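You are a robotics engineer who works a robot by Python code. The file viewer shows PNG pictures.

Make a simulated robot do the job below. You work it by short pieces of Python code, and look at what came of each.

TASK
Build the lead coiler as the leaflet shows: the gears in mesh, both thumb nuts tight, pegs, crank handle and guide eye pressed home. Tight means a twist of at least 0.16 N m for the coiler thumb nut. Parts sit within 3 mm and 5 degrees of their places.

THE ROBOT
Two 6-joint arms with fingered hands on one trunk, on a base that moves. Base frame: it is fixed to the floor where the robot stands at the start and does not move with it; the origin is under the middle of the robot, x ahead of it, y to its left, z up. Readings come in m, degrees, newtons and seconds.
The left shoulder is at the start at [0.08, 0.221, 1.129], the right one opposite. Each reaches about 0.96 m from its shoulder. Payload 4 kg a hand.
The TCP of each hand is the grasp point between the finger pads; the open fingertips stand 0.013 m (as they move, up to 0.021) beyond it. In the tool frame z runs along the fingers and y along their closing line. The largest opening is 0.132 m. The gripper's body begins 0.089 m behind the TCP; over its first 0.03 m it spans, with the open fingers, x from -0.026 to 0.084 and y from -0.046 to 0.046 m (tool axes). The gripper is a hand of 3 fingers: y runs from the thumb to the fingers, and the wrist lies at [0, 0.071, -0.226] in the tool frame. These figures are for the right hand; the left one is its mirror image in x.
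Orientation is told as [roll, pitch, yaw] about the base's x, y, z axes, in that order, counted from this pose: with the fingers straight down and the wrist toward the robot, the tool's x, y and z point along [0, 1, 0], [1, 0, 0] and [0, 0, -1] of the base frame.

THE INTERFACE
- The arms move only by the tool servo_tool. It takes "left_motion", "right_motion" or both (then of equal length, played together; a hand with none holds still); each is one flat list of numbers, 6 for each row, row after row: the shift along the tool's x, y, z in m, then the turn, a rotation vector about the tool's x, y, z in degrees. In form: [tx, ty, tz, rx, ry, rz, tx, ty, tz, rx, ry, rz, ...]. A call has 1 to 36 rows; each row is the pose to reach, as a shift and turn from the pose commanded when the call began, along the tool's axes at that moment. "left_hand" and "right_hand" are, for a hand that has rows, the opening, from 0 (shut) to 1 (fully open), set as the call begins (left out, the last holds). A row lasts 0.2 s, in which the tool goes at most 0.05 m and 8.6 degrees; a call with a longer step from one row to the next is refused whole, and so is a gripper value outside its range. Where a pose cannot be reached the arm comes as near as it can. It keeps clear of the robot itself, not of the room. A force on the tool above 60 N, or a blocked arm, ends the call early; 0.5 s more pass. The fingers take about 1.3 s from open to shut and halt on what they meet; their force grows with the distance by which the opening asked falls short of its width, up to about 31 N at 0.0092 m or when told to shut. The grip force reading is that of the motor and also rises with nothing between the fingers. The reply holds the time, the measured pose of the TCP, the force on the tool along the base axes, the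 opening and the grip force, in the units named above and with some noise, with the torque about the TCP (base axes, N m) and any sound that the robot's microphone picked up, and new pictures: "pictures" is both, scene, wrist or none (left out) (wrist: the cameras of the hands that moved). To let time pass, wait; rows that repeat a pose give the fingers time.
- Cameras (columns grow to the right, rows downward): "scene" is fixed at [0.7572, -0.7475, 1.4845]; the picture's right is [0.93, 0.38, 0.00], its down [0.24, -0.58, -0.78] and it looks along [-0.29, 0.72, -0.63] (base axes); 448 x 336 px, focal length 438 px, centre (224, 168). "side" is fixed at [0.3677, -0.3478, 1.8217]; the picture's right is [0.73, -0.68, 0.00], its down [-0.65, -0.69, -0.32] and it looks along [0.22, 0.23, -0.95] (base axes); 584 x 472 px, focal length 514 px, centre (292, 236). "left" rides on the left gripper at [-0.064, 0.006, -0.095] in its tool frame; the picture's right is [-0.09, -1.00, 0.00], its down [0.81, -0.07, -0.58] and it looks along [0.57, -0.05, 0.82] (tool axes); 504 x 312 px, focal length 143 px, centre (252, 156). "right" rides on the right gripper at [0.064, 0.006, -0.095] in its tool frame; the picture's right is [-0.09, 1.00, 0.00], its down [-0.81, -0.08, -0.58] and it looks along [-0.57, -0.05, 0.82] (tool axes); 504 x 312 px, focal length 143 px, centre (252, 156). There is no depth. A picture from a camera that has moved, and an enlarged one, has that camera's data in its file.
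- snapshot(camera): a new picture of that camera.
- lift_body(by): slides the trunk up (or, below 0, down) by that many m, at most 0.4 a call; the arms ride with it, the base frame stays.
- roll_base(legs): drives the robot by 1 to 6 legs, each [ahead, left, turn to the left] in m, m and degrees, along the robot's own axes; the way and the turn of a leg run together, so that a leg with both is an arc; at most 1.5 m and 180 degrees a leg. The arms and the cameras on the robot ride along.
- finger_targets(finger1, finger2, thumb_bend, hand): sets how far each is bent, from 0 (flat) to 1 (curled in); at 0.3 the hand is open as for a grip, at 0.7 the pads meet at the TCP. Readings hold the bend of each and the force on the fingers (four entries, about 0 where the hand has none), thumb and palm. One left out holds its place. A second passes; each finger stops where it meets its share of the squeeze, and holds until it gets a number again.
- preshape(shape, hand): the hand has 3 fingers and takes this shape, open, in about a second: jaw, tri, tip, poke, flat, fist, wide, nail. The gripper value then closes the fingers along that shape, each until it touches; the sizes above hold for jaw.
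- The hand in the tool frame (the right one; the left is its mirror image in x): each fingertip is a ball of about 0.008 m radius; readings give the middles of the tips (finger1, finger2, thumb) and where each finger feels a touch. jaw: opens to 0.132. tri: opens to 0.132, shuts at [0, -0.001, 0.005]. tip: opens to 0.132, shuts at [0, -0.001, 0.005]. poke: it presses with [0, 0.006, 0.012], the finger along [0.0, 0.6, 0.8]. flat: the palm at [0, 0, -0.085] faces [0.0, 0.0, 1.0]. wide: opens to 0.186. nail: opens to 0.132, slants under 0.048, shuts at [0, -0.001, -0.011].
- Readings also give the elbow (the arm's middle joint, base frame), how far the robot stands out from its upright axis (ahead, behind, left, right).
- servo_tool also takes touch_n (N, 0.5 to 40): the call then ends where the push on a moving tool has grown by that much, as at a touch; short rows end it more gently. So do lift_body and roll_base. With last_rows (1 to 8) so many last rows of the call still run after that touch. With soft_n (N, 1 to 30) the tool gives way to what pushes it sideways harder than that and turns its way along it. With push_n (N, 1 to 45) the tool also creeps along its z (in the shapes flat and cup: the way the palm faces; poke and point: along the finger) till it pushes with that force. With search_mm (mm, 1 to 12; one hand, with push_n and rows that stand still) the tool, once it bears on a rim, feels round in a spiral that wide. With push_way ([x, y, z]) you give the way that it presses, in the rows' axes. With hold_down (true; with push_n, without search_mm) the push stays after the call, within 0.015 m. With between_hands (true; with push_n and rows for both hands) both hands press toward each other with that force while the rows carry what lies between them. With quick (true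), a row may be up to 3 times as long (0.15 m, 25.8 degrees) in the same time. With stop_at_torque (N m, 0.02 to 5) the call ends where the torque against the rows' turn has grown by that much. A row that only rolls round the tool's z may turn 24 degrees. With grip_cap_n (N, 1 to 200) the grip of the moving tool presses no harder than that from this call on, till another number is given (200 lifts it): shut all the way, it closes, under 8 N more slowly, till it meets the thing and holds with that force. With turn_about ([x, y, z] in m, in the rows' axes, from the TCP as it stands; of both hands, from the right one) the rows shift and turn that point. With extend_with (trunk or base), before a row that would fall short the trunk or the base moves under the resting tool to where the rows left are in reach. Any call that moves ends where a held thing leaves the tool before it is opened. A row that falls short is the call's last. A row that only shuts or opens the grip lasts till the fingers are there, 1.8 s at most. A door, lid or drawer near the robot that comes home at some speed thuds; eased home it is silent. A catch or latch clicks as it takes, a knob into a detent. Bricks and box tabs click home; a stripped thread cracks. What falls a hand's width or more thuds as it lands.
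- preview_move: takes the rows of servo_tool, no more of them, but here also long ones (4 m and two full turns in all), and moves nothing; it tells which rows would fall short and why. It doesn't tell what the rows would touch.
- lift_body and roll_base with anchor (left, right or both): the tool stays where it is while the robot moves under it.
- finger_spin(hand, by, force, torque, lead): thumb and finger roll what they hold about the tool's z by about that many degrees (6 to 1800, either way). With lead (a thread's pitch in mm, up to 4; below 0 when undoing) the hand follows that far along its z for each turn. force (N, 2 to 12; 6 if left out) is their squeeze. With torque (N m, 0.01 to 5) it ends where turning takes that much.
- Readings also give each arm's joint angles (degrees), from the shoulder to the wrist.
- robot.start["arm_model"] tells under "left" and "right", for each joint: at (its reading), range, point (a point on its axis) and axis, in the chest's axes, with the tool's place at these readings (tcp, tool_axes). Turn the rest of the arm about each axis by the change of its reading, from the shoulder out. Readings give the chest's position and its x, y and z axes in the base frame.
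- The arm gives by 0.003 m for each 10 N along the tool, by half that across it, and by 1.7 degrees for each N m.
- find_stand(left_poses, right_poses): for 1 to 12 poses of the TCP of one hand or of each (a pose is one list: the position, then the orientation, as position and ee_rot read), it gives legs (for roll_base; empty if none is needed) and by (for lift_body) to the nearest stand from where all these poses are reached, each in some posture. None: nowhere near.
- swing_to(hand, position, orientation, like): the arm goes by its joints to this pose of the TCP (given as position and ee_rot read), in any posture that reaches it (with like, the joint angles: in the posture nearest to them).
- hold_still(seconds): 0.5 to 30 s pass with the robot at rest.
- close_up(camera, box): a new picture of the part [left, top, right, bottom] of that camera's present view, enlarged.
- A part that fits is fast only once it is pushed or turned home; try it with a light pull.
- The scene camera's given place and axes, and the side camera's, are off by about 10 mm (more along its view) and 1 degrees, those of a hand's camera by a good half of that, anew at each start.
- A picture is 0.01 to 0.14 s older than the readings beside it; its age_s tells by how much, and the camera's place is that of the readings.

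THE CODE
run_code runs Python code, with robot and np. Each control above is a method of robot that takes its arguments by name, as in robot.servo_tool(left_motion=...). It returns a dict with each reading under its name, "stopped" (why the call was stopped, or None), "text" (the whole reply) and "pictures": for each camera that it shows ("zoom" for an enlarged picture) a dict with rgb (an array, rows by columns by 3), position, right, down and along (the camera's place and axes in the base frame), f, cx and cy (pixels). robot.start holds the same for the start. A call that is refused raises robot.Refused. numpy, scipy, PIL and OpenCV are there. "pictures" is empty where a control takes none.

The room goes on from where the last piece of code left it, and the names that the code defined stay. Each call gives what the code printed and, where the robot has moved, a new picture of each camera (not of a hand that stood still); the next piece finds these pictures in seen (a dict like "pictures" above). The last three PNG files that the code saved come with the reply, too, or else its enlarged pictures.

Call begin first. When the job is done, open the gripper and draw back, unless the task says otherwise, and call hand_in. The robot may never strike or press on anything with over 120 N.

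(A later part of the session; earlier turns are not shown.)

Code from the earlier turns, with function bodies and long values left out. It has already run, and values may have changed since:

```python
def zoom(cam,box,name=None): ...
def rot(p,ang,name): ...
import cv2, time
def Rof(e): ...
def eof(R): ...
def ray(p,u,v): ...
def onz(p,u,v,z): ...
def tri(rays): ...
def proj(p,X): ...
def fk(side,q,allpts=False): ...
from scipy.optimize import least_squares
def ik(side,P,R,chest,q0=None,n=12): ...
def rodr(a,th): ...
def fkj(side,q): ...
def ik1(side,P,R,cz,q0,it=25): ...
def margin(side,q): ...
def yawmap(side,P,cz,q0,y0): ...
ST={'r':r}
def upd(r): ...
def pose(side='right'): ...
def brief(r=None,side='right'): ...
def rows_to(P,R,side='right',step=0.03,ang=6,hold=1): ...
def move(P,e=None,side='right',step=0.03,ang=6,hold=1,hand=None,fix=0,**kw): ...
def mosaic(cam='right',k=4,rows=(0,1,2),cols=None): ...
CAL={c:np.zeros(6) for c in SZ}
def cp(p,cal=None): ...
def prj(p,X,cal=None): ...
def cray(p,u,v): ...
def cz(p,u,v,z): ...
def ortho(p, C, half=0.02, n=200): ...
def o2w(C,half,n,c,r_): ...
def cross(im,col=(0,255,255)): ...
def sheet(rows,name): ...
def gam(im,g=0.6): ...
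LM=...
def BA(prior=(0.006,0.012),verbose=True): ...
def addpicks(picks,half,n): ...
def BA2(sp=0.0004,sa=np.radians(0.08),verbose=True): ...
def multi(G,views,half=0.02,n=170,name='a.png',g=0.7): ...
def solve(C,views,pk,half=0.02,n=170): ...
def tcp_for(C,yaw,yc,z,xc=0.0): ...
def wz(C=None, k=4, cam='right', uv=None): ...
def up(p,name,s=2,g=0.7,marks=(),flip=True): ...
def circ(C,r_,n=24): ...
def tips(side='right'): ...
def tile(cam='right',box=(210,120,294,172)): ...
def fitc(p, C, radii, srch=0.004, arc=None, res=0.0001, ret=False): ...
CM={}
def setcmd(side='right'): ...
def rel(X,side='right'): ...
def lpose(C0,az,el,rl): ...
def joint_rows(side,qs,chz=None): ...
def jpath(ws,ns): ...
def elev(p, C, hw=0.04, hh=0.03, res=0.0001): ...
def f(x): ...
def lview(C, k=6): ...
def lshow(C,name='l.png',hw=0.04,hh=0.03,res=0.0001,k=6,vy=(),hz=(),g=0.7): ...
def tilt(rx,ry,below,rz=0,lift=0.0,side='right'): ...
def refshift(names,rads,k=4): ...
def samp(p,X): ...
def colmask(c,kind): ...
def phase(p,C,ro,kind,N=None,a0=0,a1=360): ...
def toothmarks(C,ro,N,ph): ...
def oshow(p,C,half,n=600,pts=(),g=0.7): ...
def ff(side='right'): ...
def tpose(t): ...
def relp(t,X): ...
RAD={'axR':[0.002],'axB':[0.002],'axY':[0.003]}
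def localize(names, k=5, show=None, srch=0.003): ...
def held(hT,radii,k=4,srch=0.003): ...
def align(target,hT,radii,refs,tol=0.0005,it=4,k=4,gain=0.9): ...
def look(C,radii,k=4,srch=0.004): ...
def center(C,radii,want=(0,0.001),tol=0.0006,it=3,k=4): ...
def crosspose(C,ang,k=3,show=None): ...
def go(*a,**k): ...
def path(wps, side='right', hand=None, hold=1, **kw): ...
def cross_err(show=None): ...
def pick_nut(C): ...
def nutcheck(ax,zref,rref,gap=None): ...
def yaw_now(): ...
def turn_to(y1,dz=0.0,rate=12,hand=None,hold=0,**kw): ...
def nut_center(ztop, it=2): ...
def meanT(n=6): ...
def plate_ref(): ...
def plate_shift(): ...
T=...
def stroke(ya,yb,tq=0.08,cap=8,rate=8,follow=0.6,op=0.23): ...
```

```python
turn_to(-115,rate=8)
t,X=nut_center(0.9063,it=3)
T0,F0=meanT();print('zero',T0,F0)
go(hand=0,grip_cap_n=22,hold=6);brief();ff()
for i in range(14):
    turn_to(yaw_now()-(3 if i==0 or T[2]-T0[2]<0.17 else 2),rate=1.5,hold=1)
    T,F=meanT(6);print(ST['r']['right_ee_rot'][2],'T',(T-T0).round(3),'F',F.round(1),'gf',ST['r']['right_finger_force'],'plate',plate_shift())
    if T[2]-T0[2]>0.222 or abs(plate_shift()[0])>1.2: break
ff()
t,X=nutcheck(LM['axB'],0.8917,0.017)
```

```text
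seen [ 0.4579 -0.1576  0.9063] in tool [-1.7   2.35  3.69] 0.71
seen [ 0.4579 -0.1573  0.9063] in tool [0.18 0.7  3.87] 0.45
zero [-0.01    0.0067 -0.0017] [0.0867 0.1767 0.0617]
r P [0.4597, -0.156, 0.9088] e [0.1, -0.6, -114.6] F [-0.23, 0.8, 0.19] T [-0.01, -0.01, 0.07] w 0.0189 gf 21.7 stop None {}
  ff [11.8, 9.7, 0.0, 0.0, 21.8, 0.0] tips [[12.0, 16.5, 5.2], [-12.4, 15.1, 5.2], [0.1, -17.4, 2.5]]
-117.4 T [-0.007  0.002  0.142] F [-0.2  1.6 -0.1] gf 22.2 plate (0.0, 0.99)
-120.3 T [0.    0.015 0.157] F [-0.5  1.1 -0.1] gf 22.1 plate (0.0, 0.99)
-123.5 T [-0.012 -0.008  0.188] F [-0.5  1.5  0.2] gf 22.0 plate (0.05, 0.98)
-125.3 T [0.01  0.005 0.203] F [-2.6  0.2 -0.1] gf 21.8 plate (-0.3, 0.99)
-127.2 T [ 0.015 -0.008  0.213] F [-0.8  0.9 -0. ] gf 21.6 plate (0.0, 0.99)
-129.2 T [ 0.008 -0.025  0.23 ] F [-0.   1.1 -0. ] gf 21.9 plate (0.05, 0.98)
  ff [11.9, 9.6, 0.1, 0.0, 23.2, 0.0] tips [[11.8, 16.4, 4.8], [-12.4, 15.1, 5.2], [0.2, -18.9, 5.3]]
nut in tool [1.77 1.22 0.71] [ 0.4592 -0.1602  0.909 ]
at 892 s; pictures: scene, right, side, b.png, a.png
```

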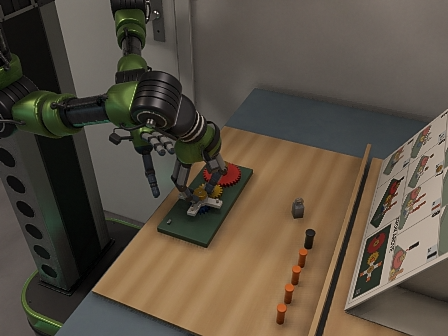

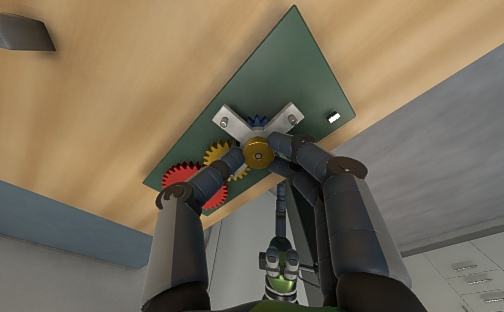

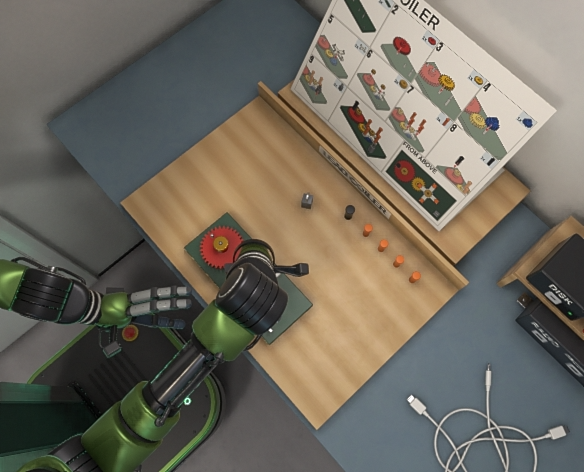

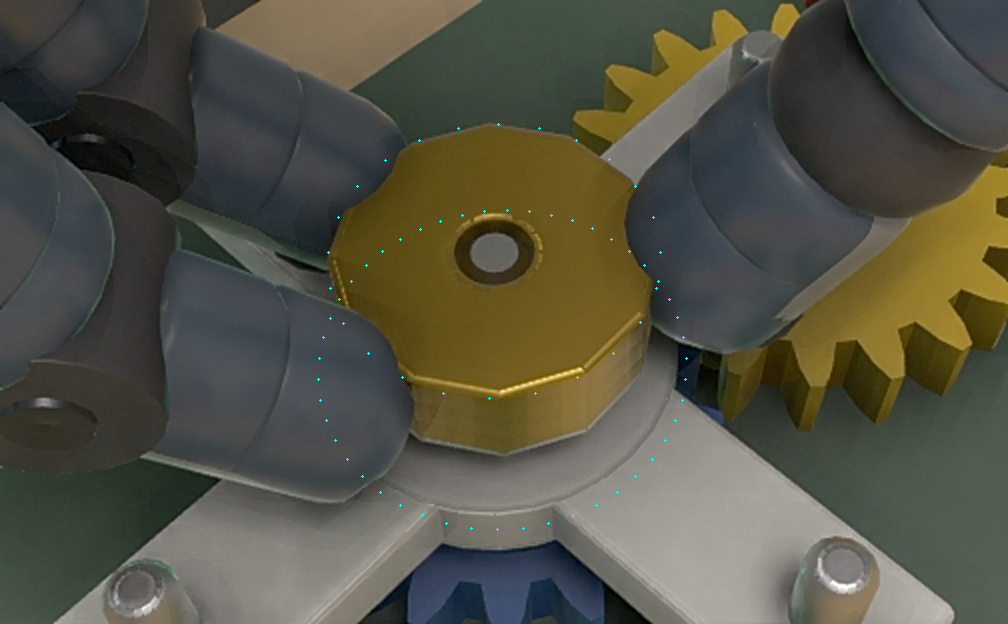

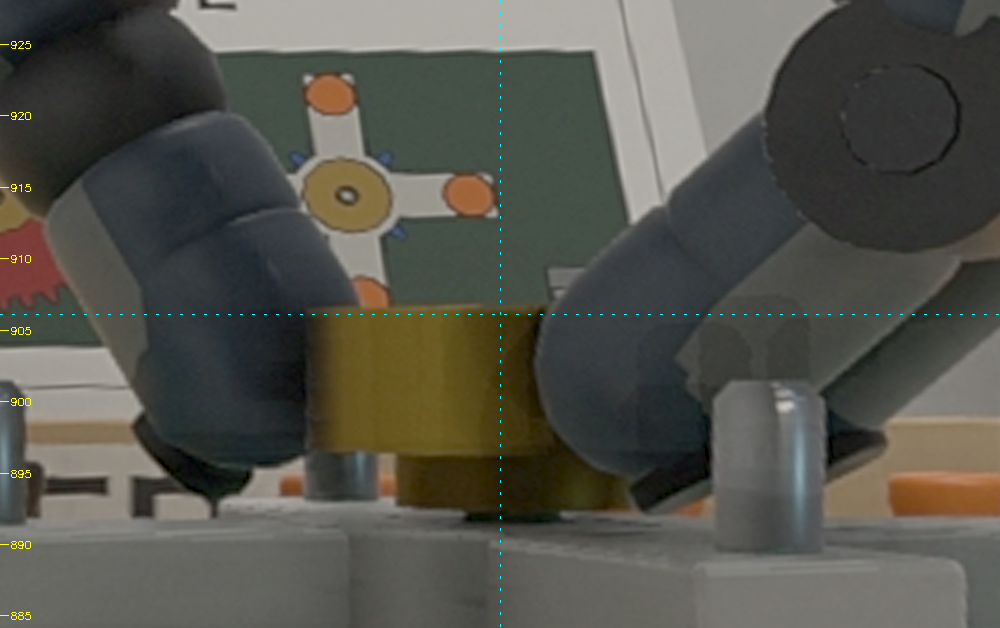

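```python
go(hand=0.235,hold=4);brief()
go(d=[0,0,0.035],step=0.006)
go([0.468,-0.165,0.945],[0,0,-133],hand=0.85,hold=4)
LM['nutB']=np.array([0.4583,-0.1574,0.9063]);RAD['nutB']=[0.002,0.0137]
LM['nutR']=np.array([0.4608,-0.047,0.9008]);RAD['nutR']=[0.002,0.0137]
sh=localize(['nutB','nutR'],show='b.png')
t,cx_=crosspose(LM['axB']*[1,1,0]+[0,0,0.8917]+sh,2.0,show='a.png');print(cx_[:3]-sh)
th=cx_[3]
for i,n in enumerate(['pX','pY','pXm','pYm']):
    a=np.radians(th+90*i);LM[n]=np.array([0.4583+0.038*np.cos(a),-0.1574+0.038*np.sin(a),0.9017]);RAD[n]=[0.0019]
    X=fitc(t,LM[n]+sh,[0.0019],srch=0.002);print(n,LM[n],(X-sh-LM[n])*1000)
```

```text
r P [0.4605, -0.1571, 0.9103] e [0.1, -0.4, -129.6] F [-0.27, 0.23, -0.13] T [0.03, 0.02, -0.04] w 0.0302 gf 0.1 stop None {}
  nutB [0.5 0.9 0. ] 0.76
  nutR [0.  0.6 0. ] 0.72
  frame shift [ 0.11  0.94 -0.3 ]
cross [ 0.458  -0.157   0.8913] yaw,rx,ry [ 2.06 -1.23  0.69] res 0.42 in tool [-11.8    2.23  53.75]
[ 0.4578 -0.1579  0.8916]
pX [ 0.4963 -0.156   0.9017] [-0.1 -0.7  0. ]
pY [ 0.4569 -0.1194  0.9017] [ 0.  -0.8  0. ]
pXm [ 0.4203 -0.1588  0.9017] [-0.5 -0.4  0. ]
pYm [ 0.4597 -0.1954  0.9017] [-0.7 -0.1  0. ]
at 897 s; pictures: scene, right, side, b.png, a.png
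```

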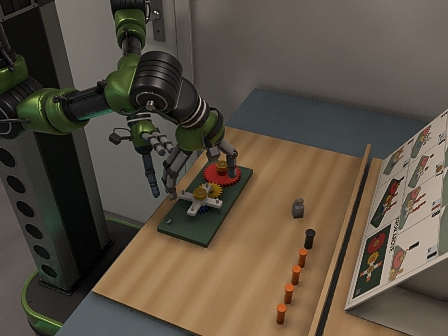

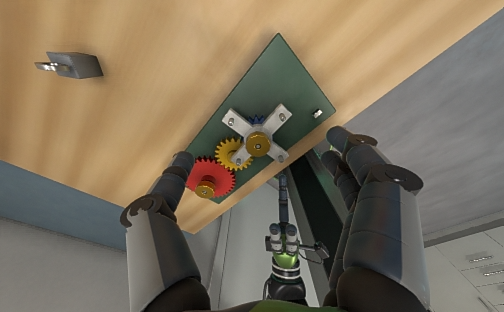

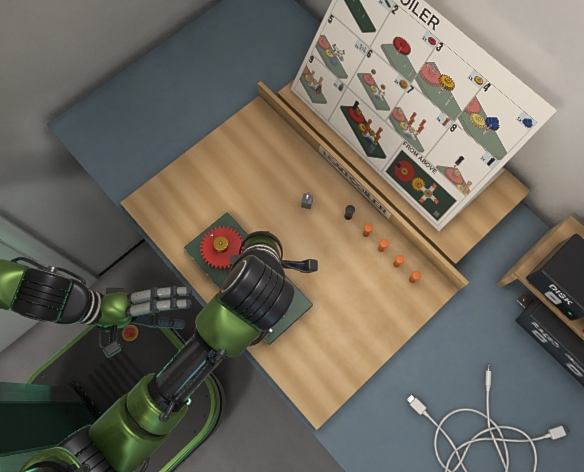

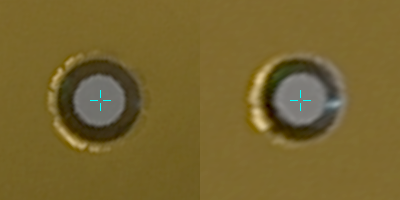

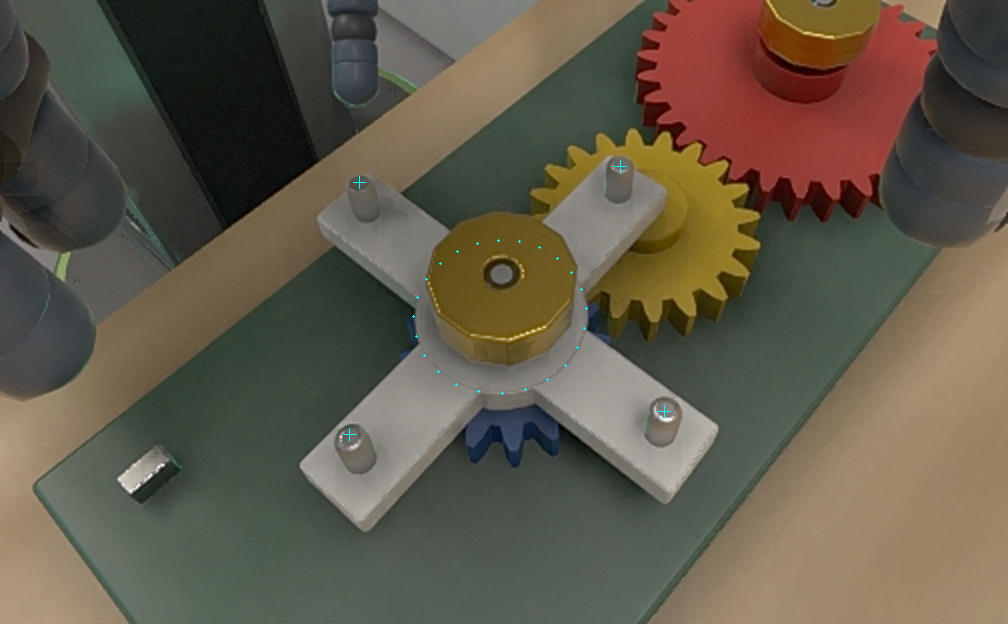

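```python
for n in ['pX','pY','pXm','pYm']: LM[n]=LM[n]+[-0.0003,-0.0005,0]
PR=[0.0074]
def over_peg(name,yaw=-138,yc=0.004,rad=PR):
    C=LM[name]
    go(tcp_for(C,yaw,yc,0.955),[0,0,yaw],step=0.035,hand=0.22)
    go(tcp_for(C,yaw,yc,C[2]+0.022),step=0.01,hold=2)
    t,X=center(C,rad,want=(0,yc),k=5,tol=0.0005)
    return t,X
def grip_peg(t,X,below=0.003,cap=5,rad=PR):
    dz=relp(t,X)[2]+below
    r=go(d=[0,0,-dz],step=0.004,touch_n=2,hold=2)
    t,X,e=look(X,rad,5)
    assert not r['stopped'] and abs(e[0])<0.0015
    go(hand=0,grip_cap_n=cap,hold=9);brief();ff()
    t,X,e=look(X,rad,5)
    go(d=[0,0,0.004],step=0.002,hold=8);brief();ff()
    t,X=held(e,rad,5)
    return t,X
t,X=over_peg('peg4');up(t,'a.png',marks=[circ(X,0.0074)])
t,X=grip_peg(t,X);up(t,'b.png',marks=[circ(X,0.0074),circ(X-[0,0,0.037],0.006)])
_=lshow(X-[0,0,0.015],'c.png',hw=0.05,hh=0.03,res=0.00012,k=6,vy=[X[1]],hz=[X[2]],g=0.6)
```

```text
seen [ 0.6875 -0.3403  0.8885] in tool [ 2.64  5.68 21.84] 0.53
seen [ 0.687  -0.3382  0.8885] in tool [-0.98  4.65 23.21] 0.51
OFF by [2.6172 1.258  1.5784]
seen [ 0.6871 -0.3381  0.8885] in tool [-0.76  4.49 23.39] 0.52
OFF by [1.6172 2.458  0.8636]
seen [ 0.6863 -0.3387  0.8885] in tool [ 0.7   4.23 -3.54] 0.54
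r P [0.6892, -0.3362, 0.8849] e [0.4, -0.3, -137.6] F [-0.16, -0.03, -0.11] T [0.01, 0.02, 0.01] w 0.005 gf 5.0 stop None {}
  ff [1.4, 2.4, 0.1, 0.1, 3.6, 0.0] tips [[11.4, 7.0, 4.7], [-12.4, 11.6, 4.8], [0.0, -10.8, 2.8]]
seen [ 0.6851 -0.3379  0.8885] in tool [-0.85  4.26 -3.65] 0.66
OFF by [1.6172 2.058  2.3636]
r P [0.6893, -0.3363, 0.8905] e [0.4, -0.3, -137.6] F [-0.09, 0.25, 0.05] T [0.02, 0.01, -0.03] w 0.0049 gf 4.8 stop None {}
  ff [1.5, 2.6, 0.0, 0.0, 3.6, 0.0] tips [[11.4, 7.0, 4.7], [-12.4, 11.6, 4.8], [0.6, -9.9, 4.0]]
held [ 0.686  -0.3387  0.8933] in tool [-0.85  4.12 -3.65] 0.66
at 910 s; pictures: scene, right, side, a.png, b.png, c.png
```

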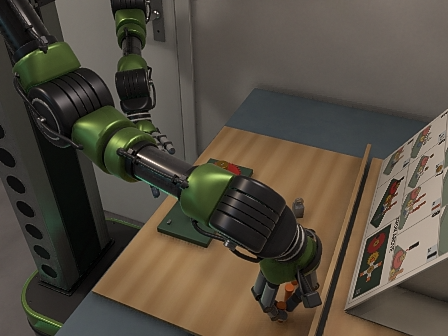

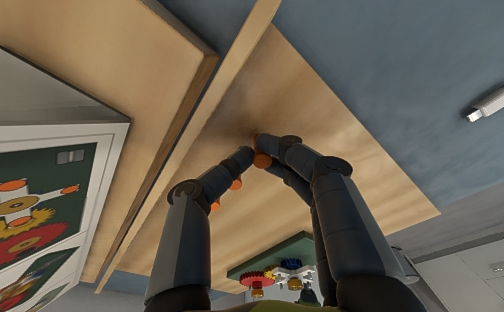

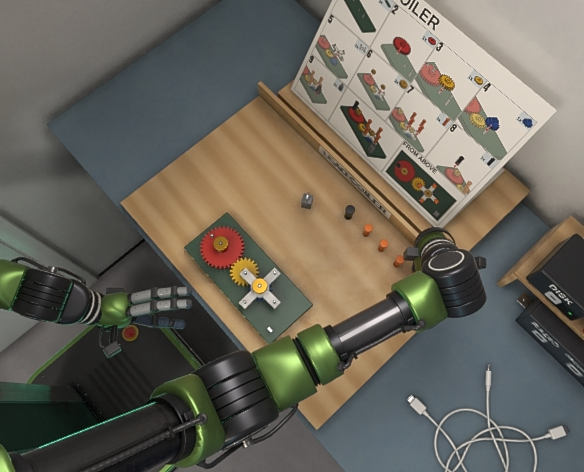

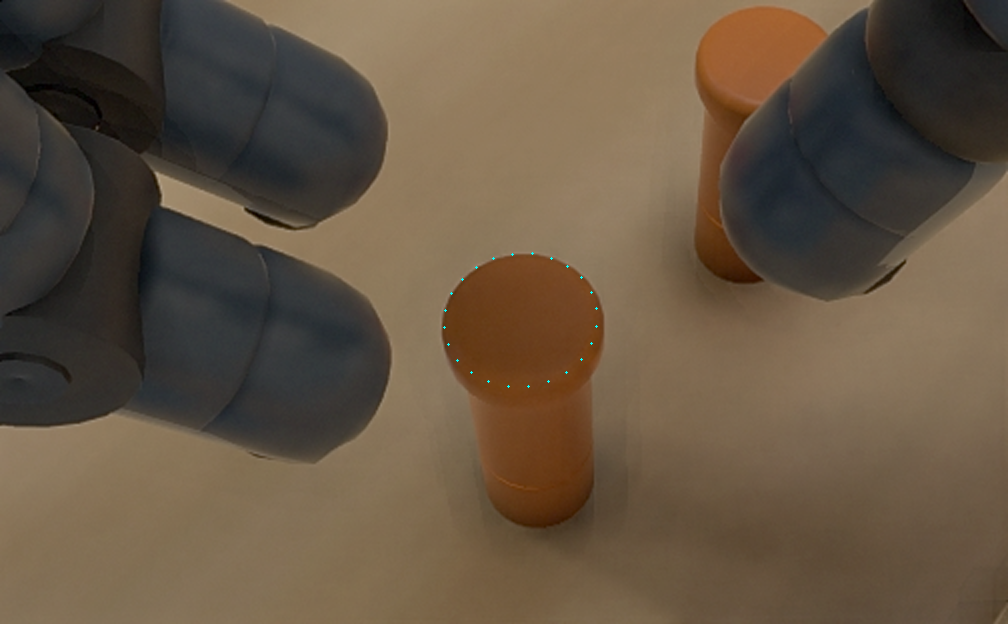

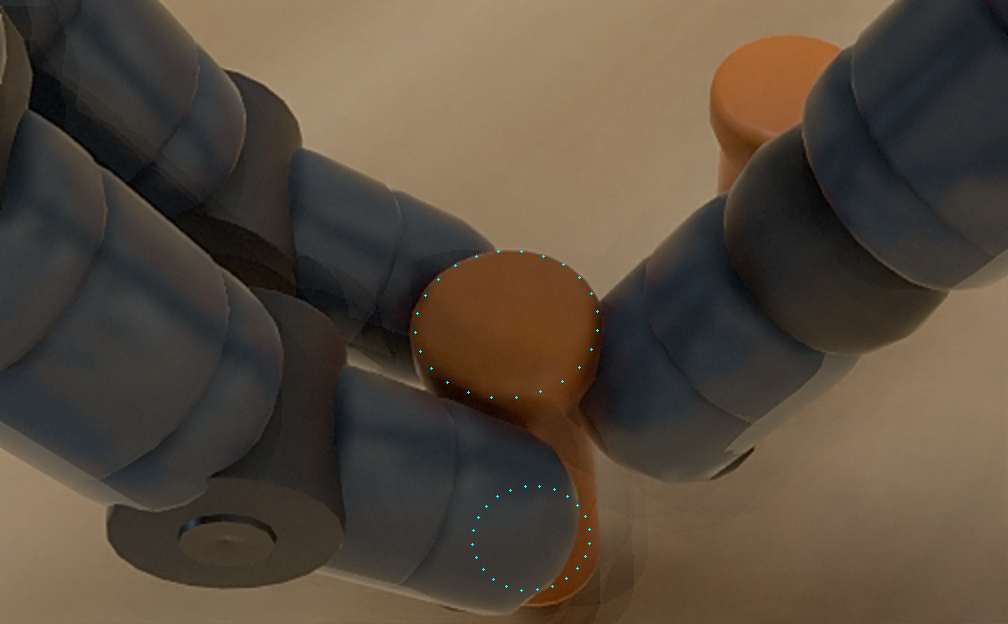

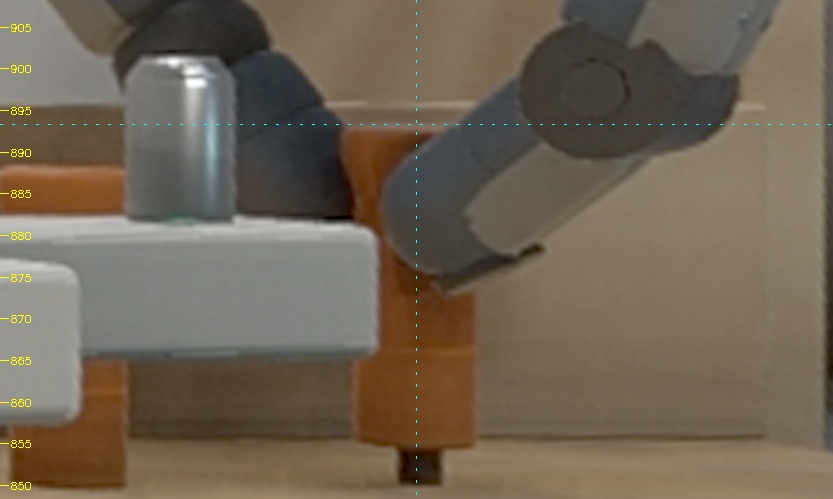

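```python
pegT=relp(t,X)
go(d=[0,0,0.02],step=0.003);brief();ff()
go(d=[0,0,0.052],step=0.01)
def over_pin(pin,yaw=-135,L=0.037,gap=0.004,zt=0.962):
    R=Rof([0,0,yaw]);P=LM[pin]-R@pegT;P[2]=zt
    go(P,[0,0,yaw],step=0.025,hold=1)
    P[2]=LM[pin][2]+L+pegT[2]+gap;go(P,step=0.005,hold=3);brief();ff()
def face(p,C,hw=0.02,z0=None,z1=None,res=0.0001):
    # upright plane through C that faces the camera; right as seen from the camera
    o,_=cp(p);n=(C-o)*[1,1,0];n/=np.linalg.norm(n);u=np.array([n[1],-n[0],0])
    w=int(2*hw/res);h=int((z1-z0)/res);gu=(np.arange(w)+.5-w/2)*res;gz=z1-(np.arange(h)+.5)*res
    X=C*[1,1,0]+gu[None,:,None]*u+gz[:,None,None]*np.array([0,0,1.])
    uv=(prj(p,X)-.5).astype(np.float32);return cv2.remap(p['rgb'],uv[...,0],uv[...,1],cv2.INTER_CUBIC),u
def ruled(im,z1,res,g=0.6):
    im=gam(im,g);h,w=im.shape[:2]
    for a in range(0,h,12): cv2.line(im,(w//2,a),(w//2,a+2),(0,255,255),1)
    for z in np.arange(np.floor(z1/.005)*.005,z1-h*res,-.005):
        c=int(round((z1-z)/res));cv2.line(im,(0,c),(8,c),(255,255,0),1);cv2.putText(im,'%d'%round(z*1000),(10,c+4),0,0.35,(255,255,0))
    return im
def twoviews(pin,name='a.png',lo=0.016,hi=0.05):
    C=LM[pin];L=lview(C+[0,0,0.015],4);Rr=wz(C+[0,0,0.015],5);Sc=wz(C+[0,0,0.015],6,'scene')
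    ims=[];us=[]
    for p in (L,Rr):
        im,u=face(p,C,0.02,C[2]-lo,C[2]+hi,0.0001);ims.append(ruled(im,C[2]+hi,0.0001));us.append(u)
    sheet([ims],name);print('right-hand directions',us);return L,Rr,Sc
over_pin('pX')
L,Rr,Sc=twoviews('pX');up(Rr,'b.png');up(Sc,'c.png')
```

```text
r P [0.689, -0.3362, 0.9094] e [0.4, -0.3, -137.6] F [-0.8, 0.7, 0.1] T [-0.01, 0.02, 0.01] w 0.0049 gf 5.2 stop None {}
  ff [1.4, 2.6, 0.0, 0.0, 3.5, 0.1] tips [[11.4, 7.0, 4.7], [-12.4, 11.6, 4.8], [0.6, -9.9, 4.0]]
OFF by [1.6172 2.258  2.0636]
OFF by [1.9082 1.1231 2.2   ]
r P [0.5, -0.1533, 0.9408] e [0.3, -0.3, -134.7] F [-0.01, 0.03, -0.17] T [0.0, 0.03, 0.0] w 0.0044 gf 5.3 stop None {}
  ff [1.4, 2.4, 0.1, 0.0, 3.4, 0.0] tips [[11.4, 7.0, 4.7], [-12.4, 11.6, 4.8], [0.6, -9.9, 4.0]]
right-hand directions [array([-0.28, -0.96,  0.  ]), array([0.6528, 0.7575, 0.    ])]
at 918 s; pictures: scene, right, side, a.png, b.png, c.png
```

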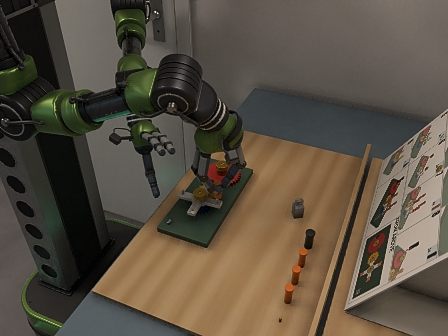

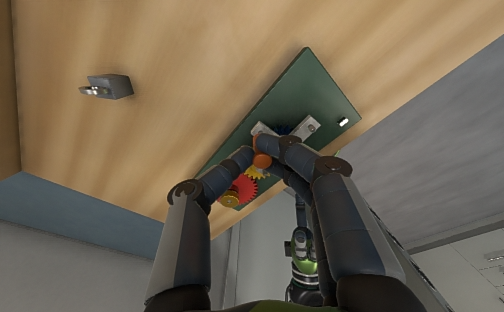

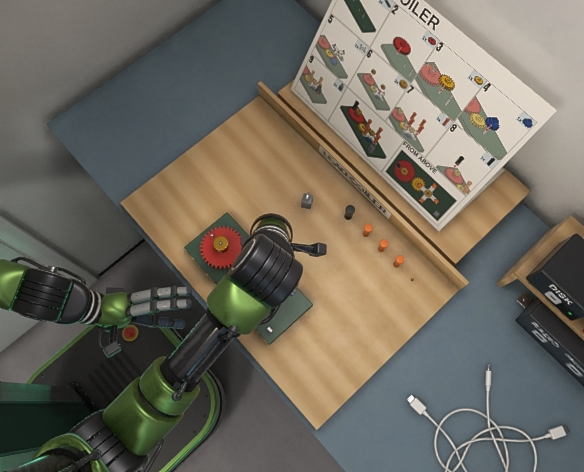

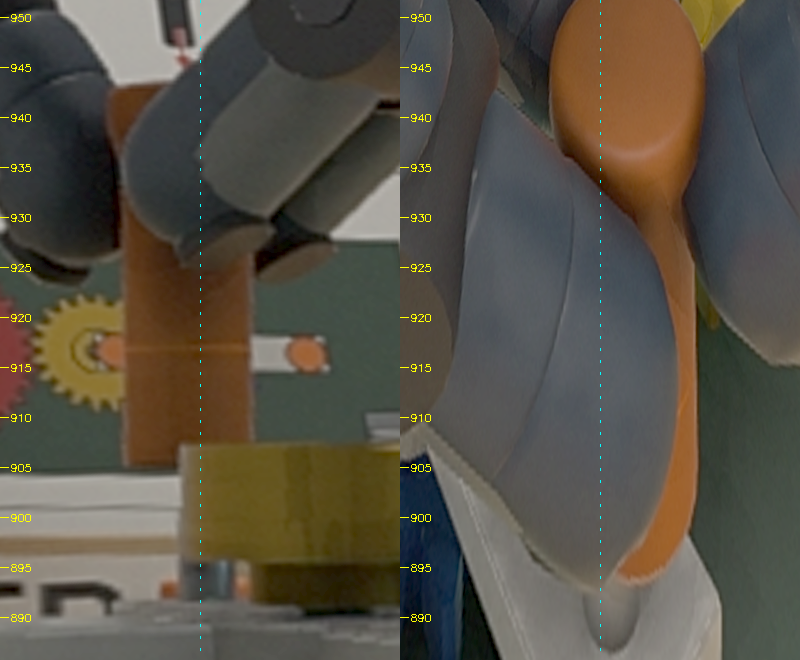

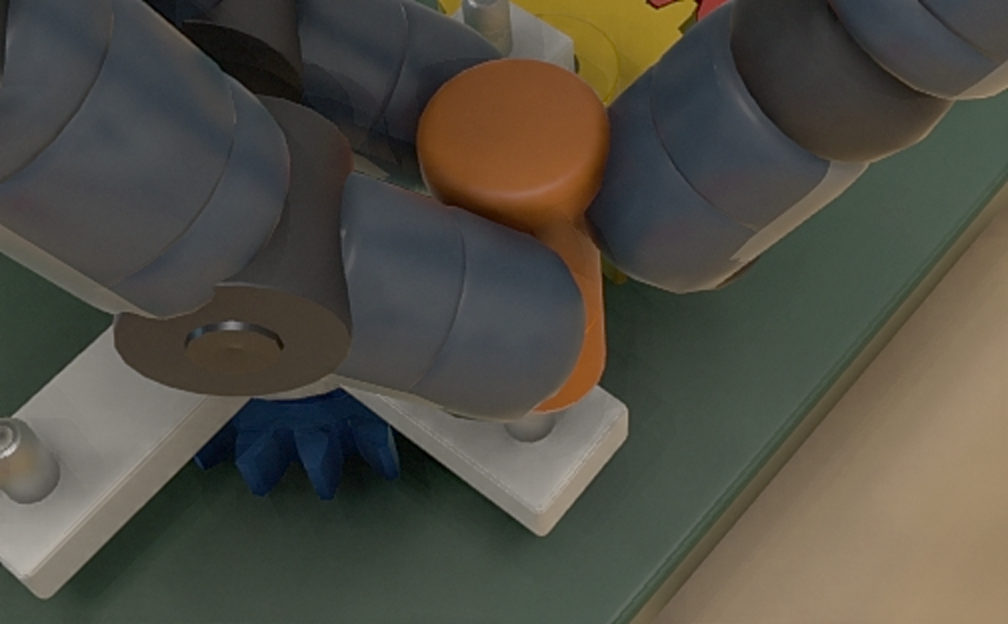

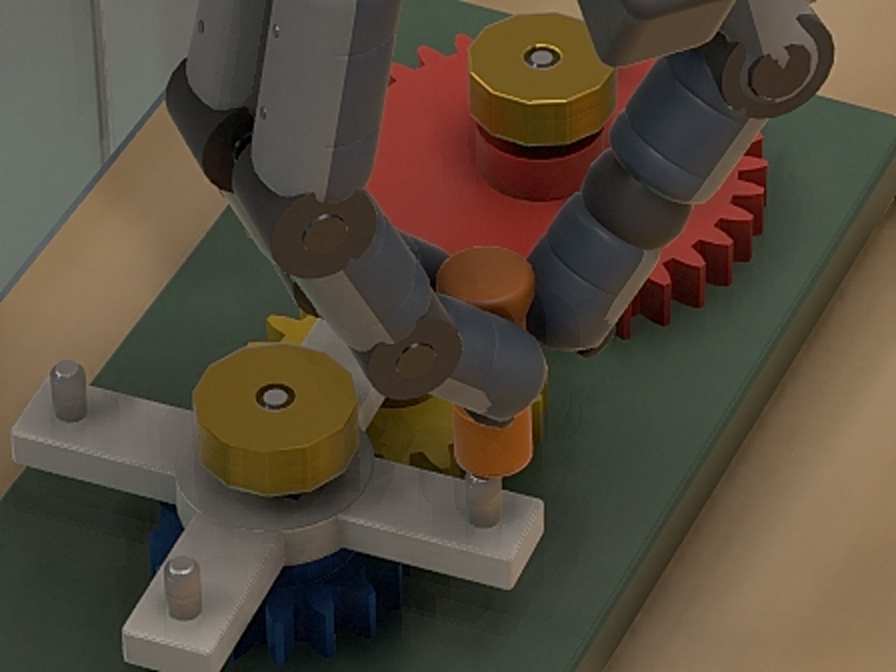

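```python
pts={'nutB':(275,397),'nutR':(541,57),'pXm':(67,369),'pYm':(181,565)}
def f(x): return np.r_[np.concatenate([prj(Sc,LM[k],x)-np.array(v)/2 for k,v in pts.items()]),x[:3]/0.01,x[3:]/0.017]
s=least_squares(f,np.zeros(6),x_scale=1e-3);print(s.x[:3]*1000,np.degrees(s.x[3:]),s.fun[:8].round(1));CAL['scene']=s.x
def views(C,name='a.png',lo=0.014,hi=0.046,hw=0.016,right=True):
    P=[lview(C+[0,0,0.015],5),wz(C+[0,0,0.015],6,'scene')]+([wz(C+[0,0,0.015],5)] if right else [])
    ims=[];us=[];raw=[]
    for p in P:
        im,u=face(p,C,hw,C[2]-lo,C[2]+hi,0.0001);raw.append(im);ims.append(ruled(im,C[2]+hi,0.0001));us.append(u[:2])
    sheet([ims],name);return raw,us
def orange(im):
    c=im.astype(float);return (c[...,0]>1.55*c[...,1])&(c[...,1]>1.45*c[...,2])&(c[...,0]<2.9*c[...,1])
def edges(im,z1,zs,mask=orange):
    m=mask(im);w=im.shape[1];out=[]
    for z in zs:
        r_=int((z1-z)/0.0001);row=m[r_-4:r_+5].mean(0)>.5;i=np.where(row)[0]
        out.append((round(z*1000),)+((round((i[0]-w/2)*.1,1),round((i[-1]+1-w/2)*.1,1),round(((i[0]+i[-1]+1)/2-w/2)*.1,2)) if len(i) else ()))
    return out
go(d=[-0.0014,-0.0016,-0.001],hold=3)
raw,us=views(LM['pX']);print(us)
for im in raw[:2]: print(edges(im,LM['pX'][2]+0.046,[0.906,0.909,0.912,0.918,0.922]))
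```

```text
[-1.4051  0.0134 -5.2428] [ 0.7685 -0.2737 -0.0721] [-0.3  0.4  0.1 -0.2 -0.2 -0.2  0.4 -0. ]
[array([-0.28, -0.96]), array([0.9156, 0.4021]), array([0.6825, 0.7309])]
[(906, np.float64(-5.0), np.float64(-2.2), np.float64(-3.6)), (909, np.float64(-5.0), np.float64(7.3), np.float64(1.15)), (912, np.float64(-5.1), np.float64(7.3), np.float64(1.1)), (918, np.float64(-9.6), np.float64(11.0), np.float64(0.7)), (922, np.float64(-5.1), np.float64(7.3), np.float64(1.1))]
[(906, np.float64(-11.9), np.float64(6.6), np.float64(-2.65)), (909, np.float64(-6.8), np.float64(9.4), np.float64(1.3)), (912, np.float64(-6.9), np.float64(8.5), np.float64(0.8)), (918, np.float64(10.0), np.float64(10.3), np.float64(10.15)), (922,)]
at 919 s; pictures: scene, side, a.png
```

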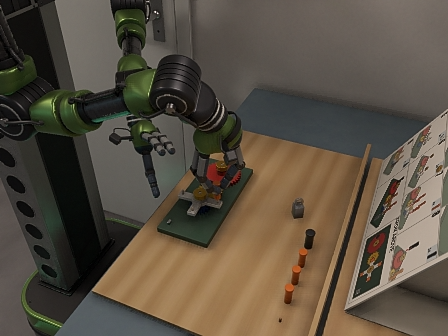

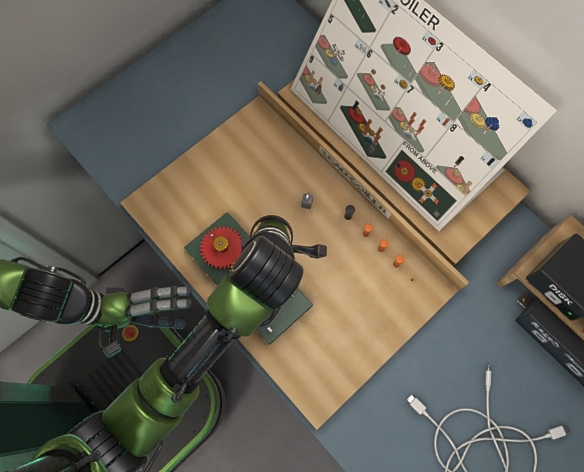

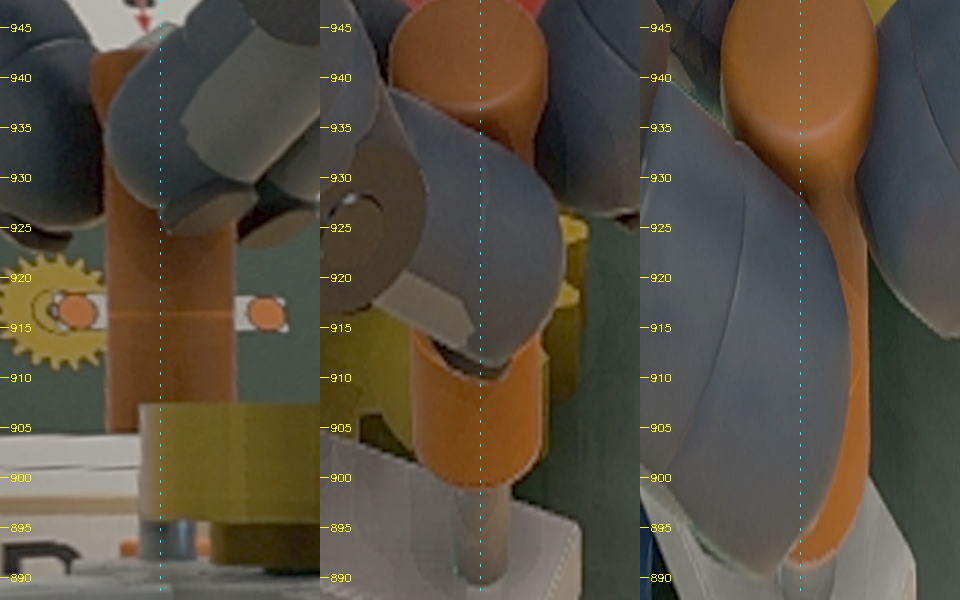

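```python
go(d=[0.00035,0.00025,0],hold=1)
z0=CM['right'][0][2]
r=go(d=[0,0,-0.015],step=0.0005,touch_n=3);brief();ff()
raw,us=views(LM['pX'])
```

```text
STOP: stopped in row 20 (right hand): the force on the tool changed by as much as was asked; the commanded pose now lies on the row's line, as far along as the tool got
r P [0.5, -0.1547, 0.932] e [0.3, -0.3, -134.7] F [0.5, 0.2, 1.1] T [-0.02, 0.0, -0.03] w 0.0033 gf 4.7 stop stopped in row 20 (right hand): the force on the tool changed by as much as was asked; the commanded pose now lies on the row's line, as far along as the tool got {}
  ff [1.6, 3.3, 0.0, 0.1, 4.2, 0.1] tips [[11.4, 6.3, 5.4], [-12.2, 10.3, 3.7], [0.4, -11.7, 4.0]]
at 924 s; pictures: scene, right, side, a.png
```

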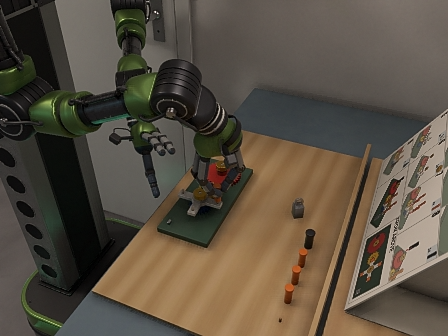

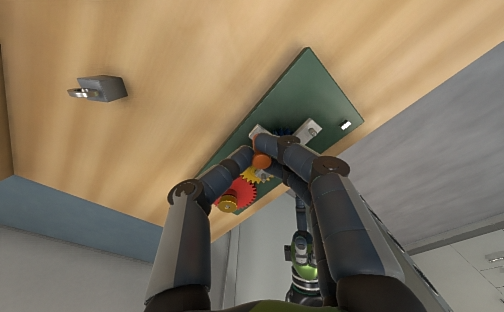

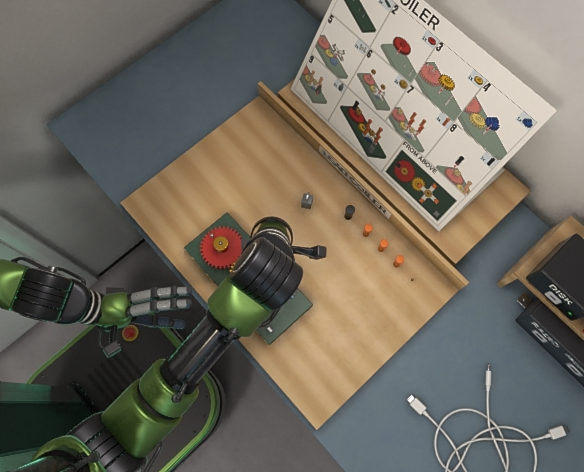

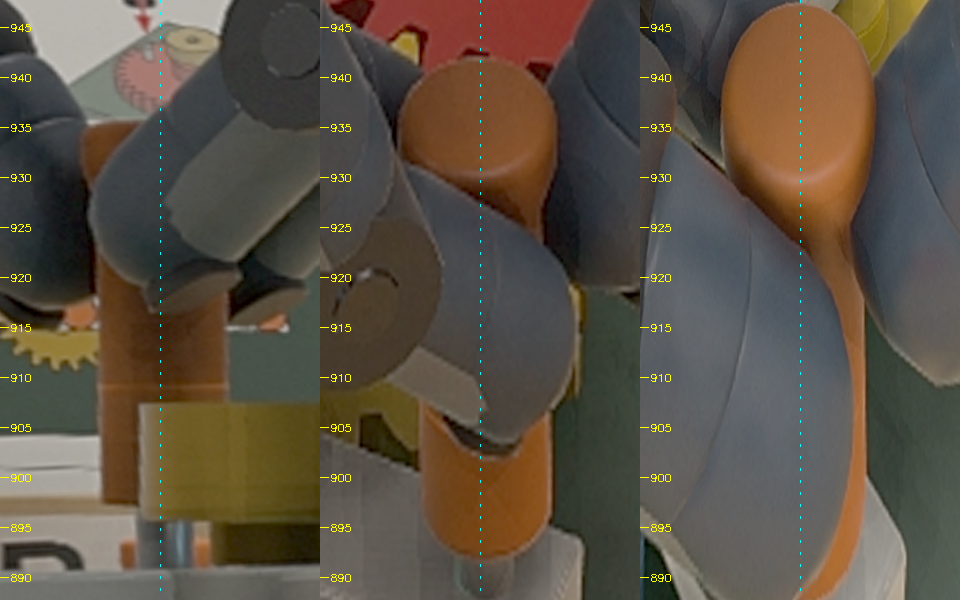

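```python
for i in range(4):
    r=go(d=[0,0,-0.002],step=0.0005,touch_n=12,hold=2);brief();ff()
    if r['stopped']: break
raw,us=views(LM['pX'])
```

```text
r P [0.4995, -0.1544, 0.9312] e [0.3, -0.2, -134.7] F [-0.13, 0.04, 3.82] T [-0.01, 0.02, -0.01] w 0.0032 gf 5.2 stop None {}
  ff [1.7, 3.6, 0.0, 0.1, 4.7, 0.1] tips [[11.4, 6.3, 5.4], [-12.0, 9.9, 5.6], [-0.2, -10.3, 4.3]]
r P [0.4992, -0.1539, 0.9307] e [0.4, -0.2, -134.8] F [0.37, 0.0, 4.99] T [-0.01, 0.0, -0.04] w 0.0028 gf 4.9 stop None {}
  ff [1.9, 3.4, 0.0, 0.0, 5.0, 0.1] tips [[11.4, 6.3, 5.4], [-12.0, 9.9, 5.6], [-0.2, -10.3, 4.3]]
OFF by [0.  0.4 3.4]
r P [0.5, -0.1543, 0.9294] e [0.4, -0.2, -134.8] F [0.34, 0.21, 6.36] T [-0.05, 0.0, 0.0] w 0.0035 gf 5.0 stop None {}
  ff [1.9, 4.1, 0.0, 0.0, 5.2, 0.1] tips [[12.7, 5.5, 4.1], [-11.8, 9.6, 3.4], [0.7, -9.5, 3.7]]
OFF by [-1.   1.4  3.8]
r P [0.499, -0.1533, 0.9278] e [0.4, -0.1, -134.8] F [0.6, 0.79, 8.94] T [0.0, 0.04, 0.04] w 0.0037 gf 5.0 stop None {}
  ff [2.5, 4.2, 0.1, 0.0, 5.7, 0.0] tips [[12.7, 5.5, 4.1], [-11.8, 9.6, 3.4], [0.4, -9.0, 2.7]]
at 930 s; pictures: scene, right, side, a.png
```

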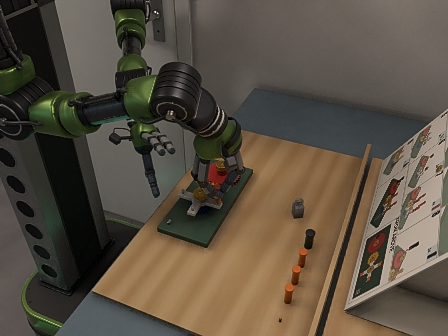

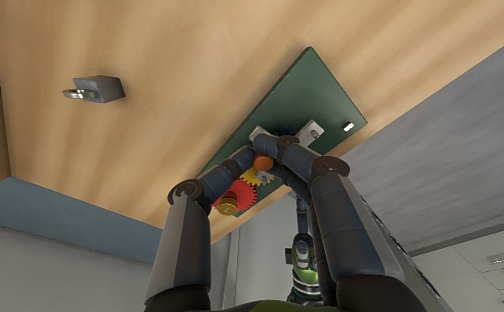

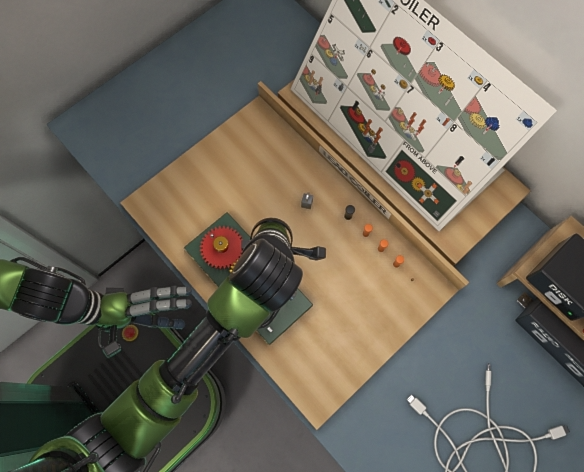

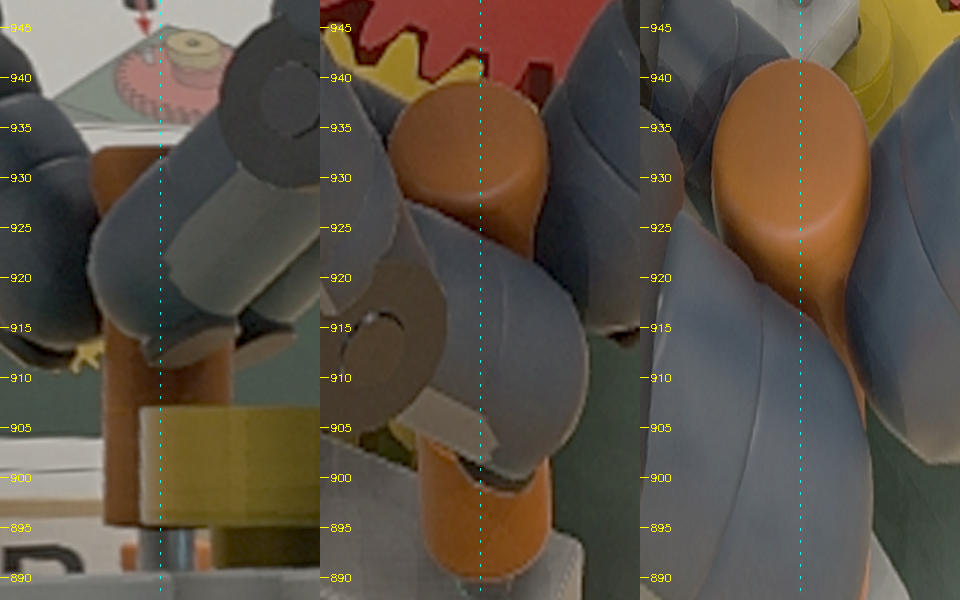

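```python
go(d=[0,0,0.0035],step=0.002,hold=1);brief()
go(hand=0.2,hold=4);brief()
go(d=[0,0,0.05],step=0.008)
r=upd(robot.preshape(shape='poke',hand='right'));brief();ff();print(r['right_bend'])
go([0.53,-0.16,0.965],[0,0,-110],hold=2)
p_=CM['right'][0]
_=lshow(p_+[0,0,0.02],'a.png',hw=0.08,hh=0.06,res=0.0002,k=3,vy=[p_[1]],hz=[p_[2]],g=0.55)
up(wz(p_+[0,0,0.02],3,'scene'),'b.png')
```

```text
r P [0.4999, -0.1545, 0.9287] e [0.4, -0.2, -134.8] F [1.1, 0.0, 3.2] T [0.03, -0.02, 0.04] w 0.0038 gf 5.0 stop None {}
r P [0.4984, -0.1551, 0.9272] e [0.2, -0.3, -134.8] F [0.27, 0.01, 0.98] T [0.01, -0.02, 0.01] w 0.0274 gf 0.1 stop None {}
r P [0.4977, -0.1543, 0.9781] e [0.2, -0.3, -134.8] F [0.1, -0.4, 0.0] T [-0.03, -0.05, -0.03] w 0.0 gf 0.0 stop None {}
  ff [0.1, 0.0, 0.1, 0.0, 0.1, 0.0] tips [[12.3, 13.1, -20.2], [-12.1, 13.3, -20.5], [-0.3, 25.9, -12.5]]
[0.75, 0.75, 0.73]
at 937 s; pictures: scene, right, side, a.png, b.png
```

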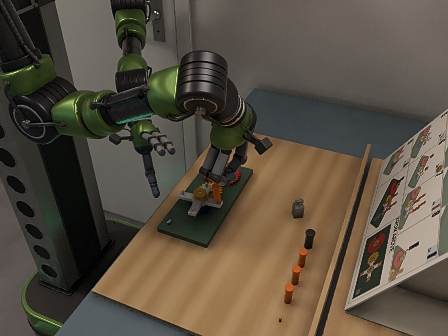

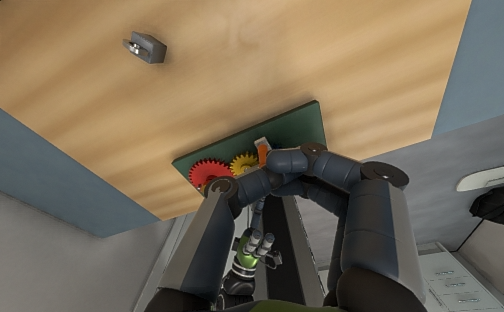

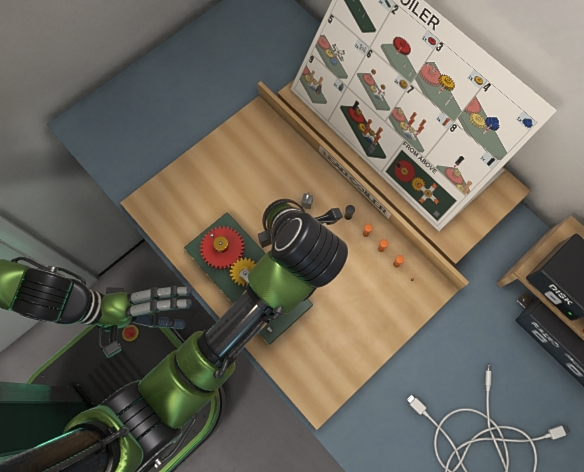

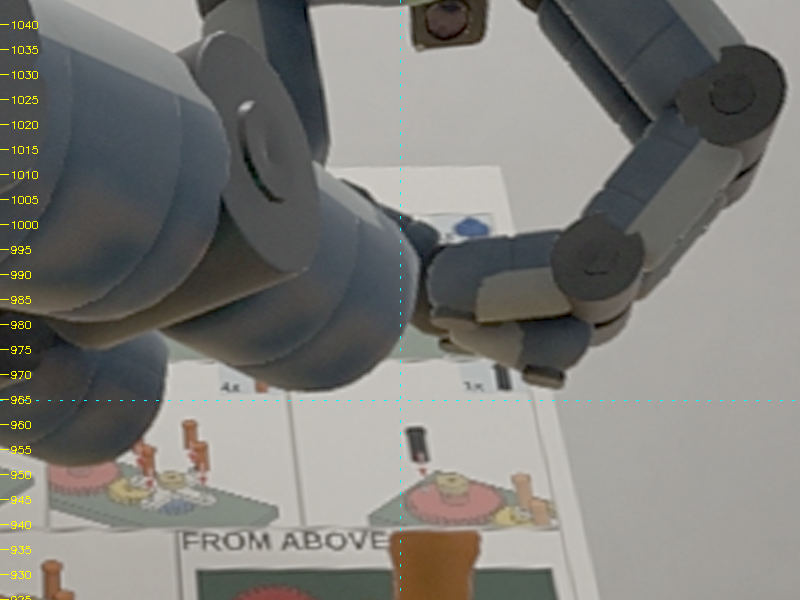

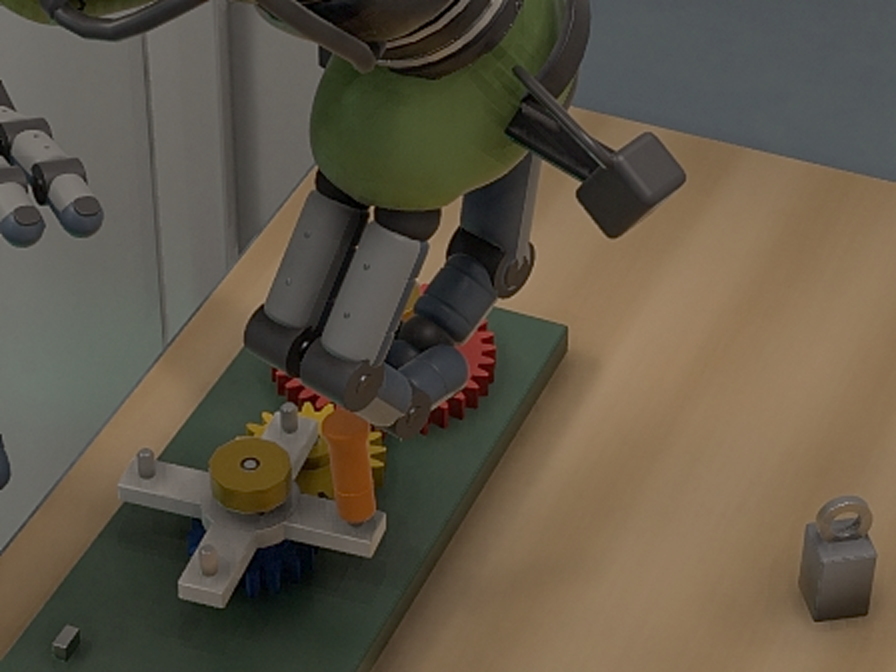

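```python
r=upd(robot.hold_still(seconds=1));brief();ff();print(r['right_bend'],r['right_shape'])
raw,us=views(LM['pX'])
up(wz(LM['pX'],6,'scene'),'b.png')
```

```text
r P [0.529, -0.1586, 0.9662] e [0.1, -0.4, -109.8] F [0.04, 0.06, 0.15] T [0.02, -0.01, 0.0] w 0.0 gf 0.0 stop None {}
  ff [0.0, 0.0, 0.0, 0.0, 0.1, 0.1] tips [[11.6, 12.8, -22.2], [-11.8, 13.2, -21.3], [-0.3, 25.9, -12.5]]
[0.75, 0.75, 0.75] poke
at 938 s; pictures: scene, side, a.png, b.png
```

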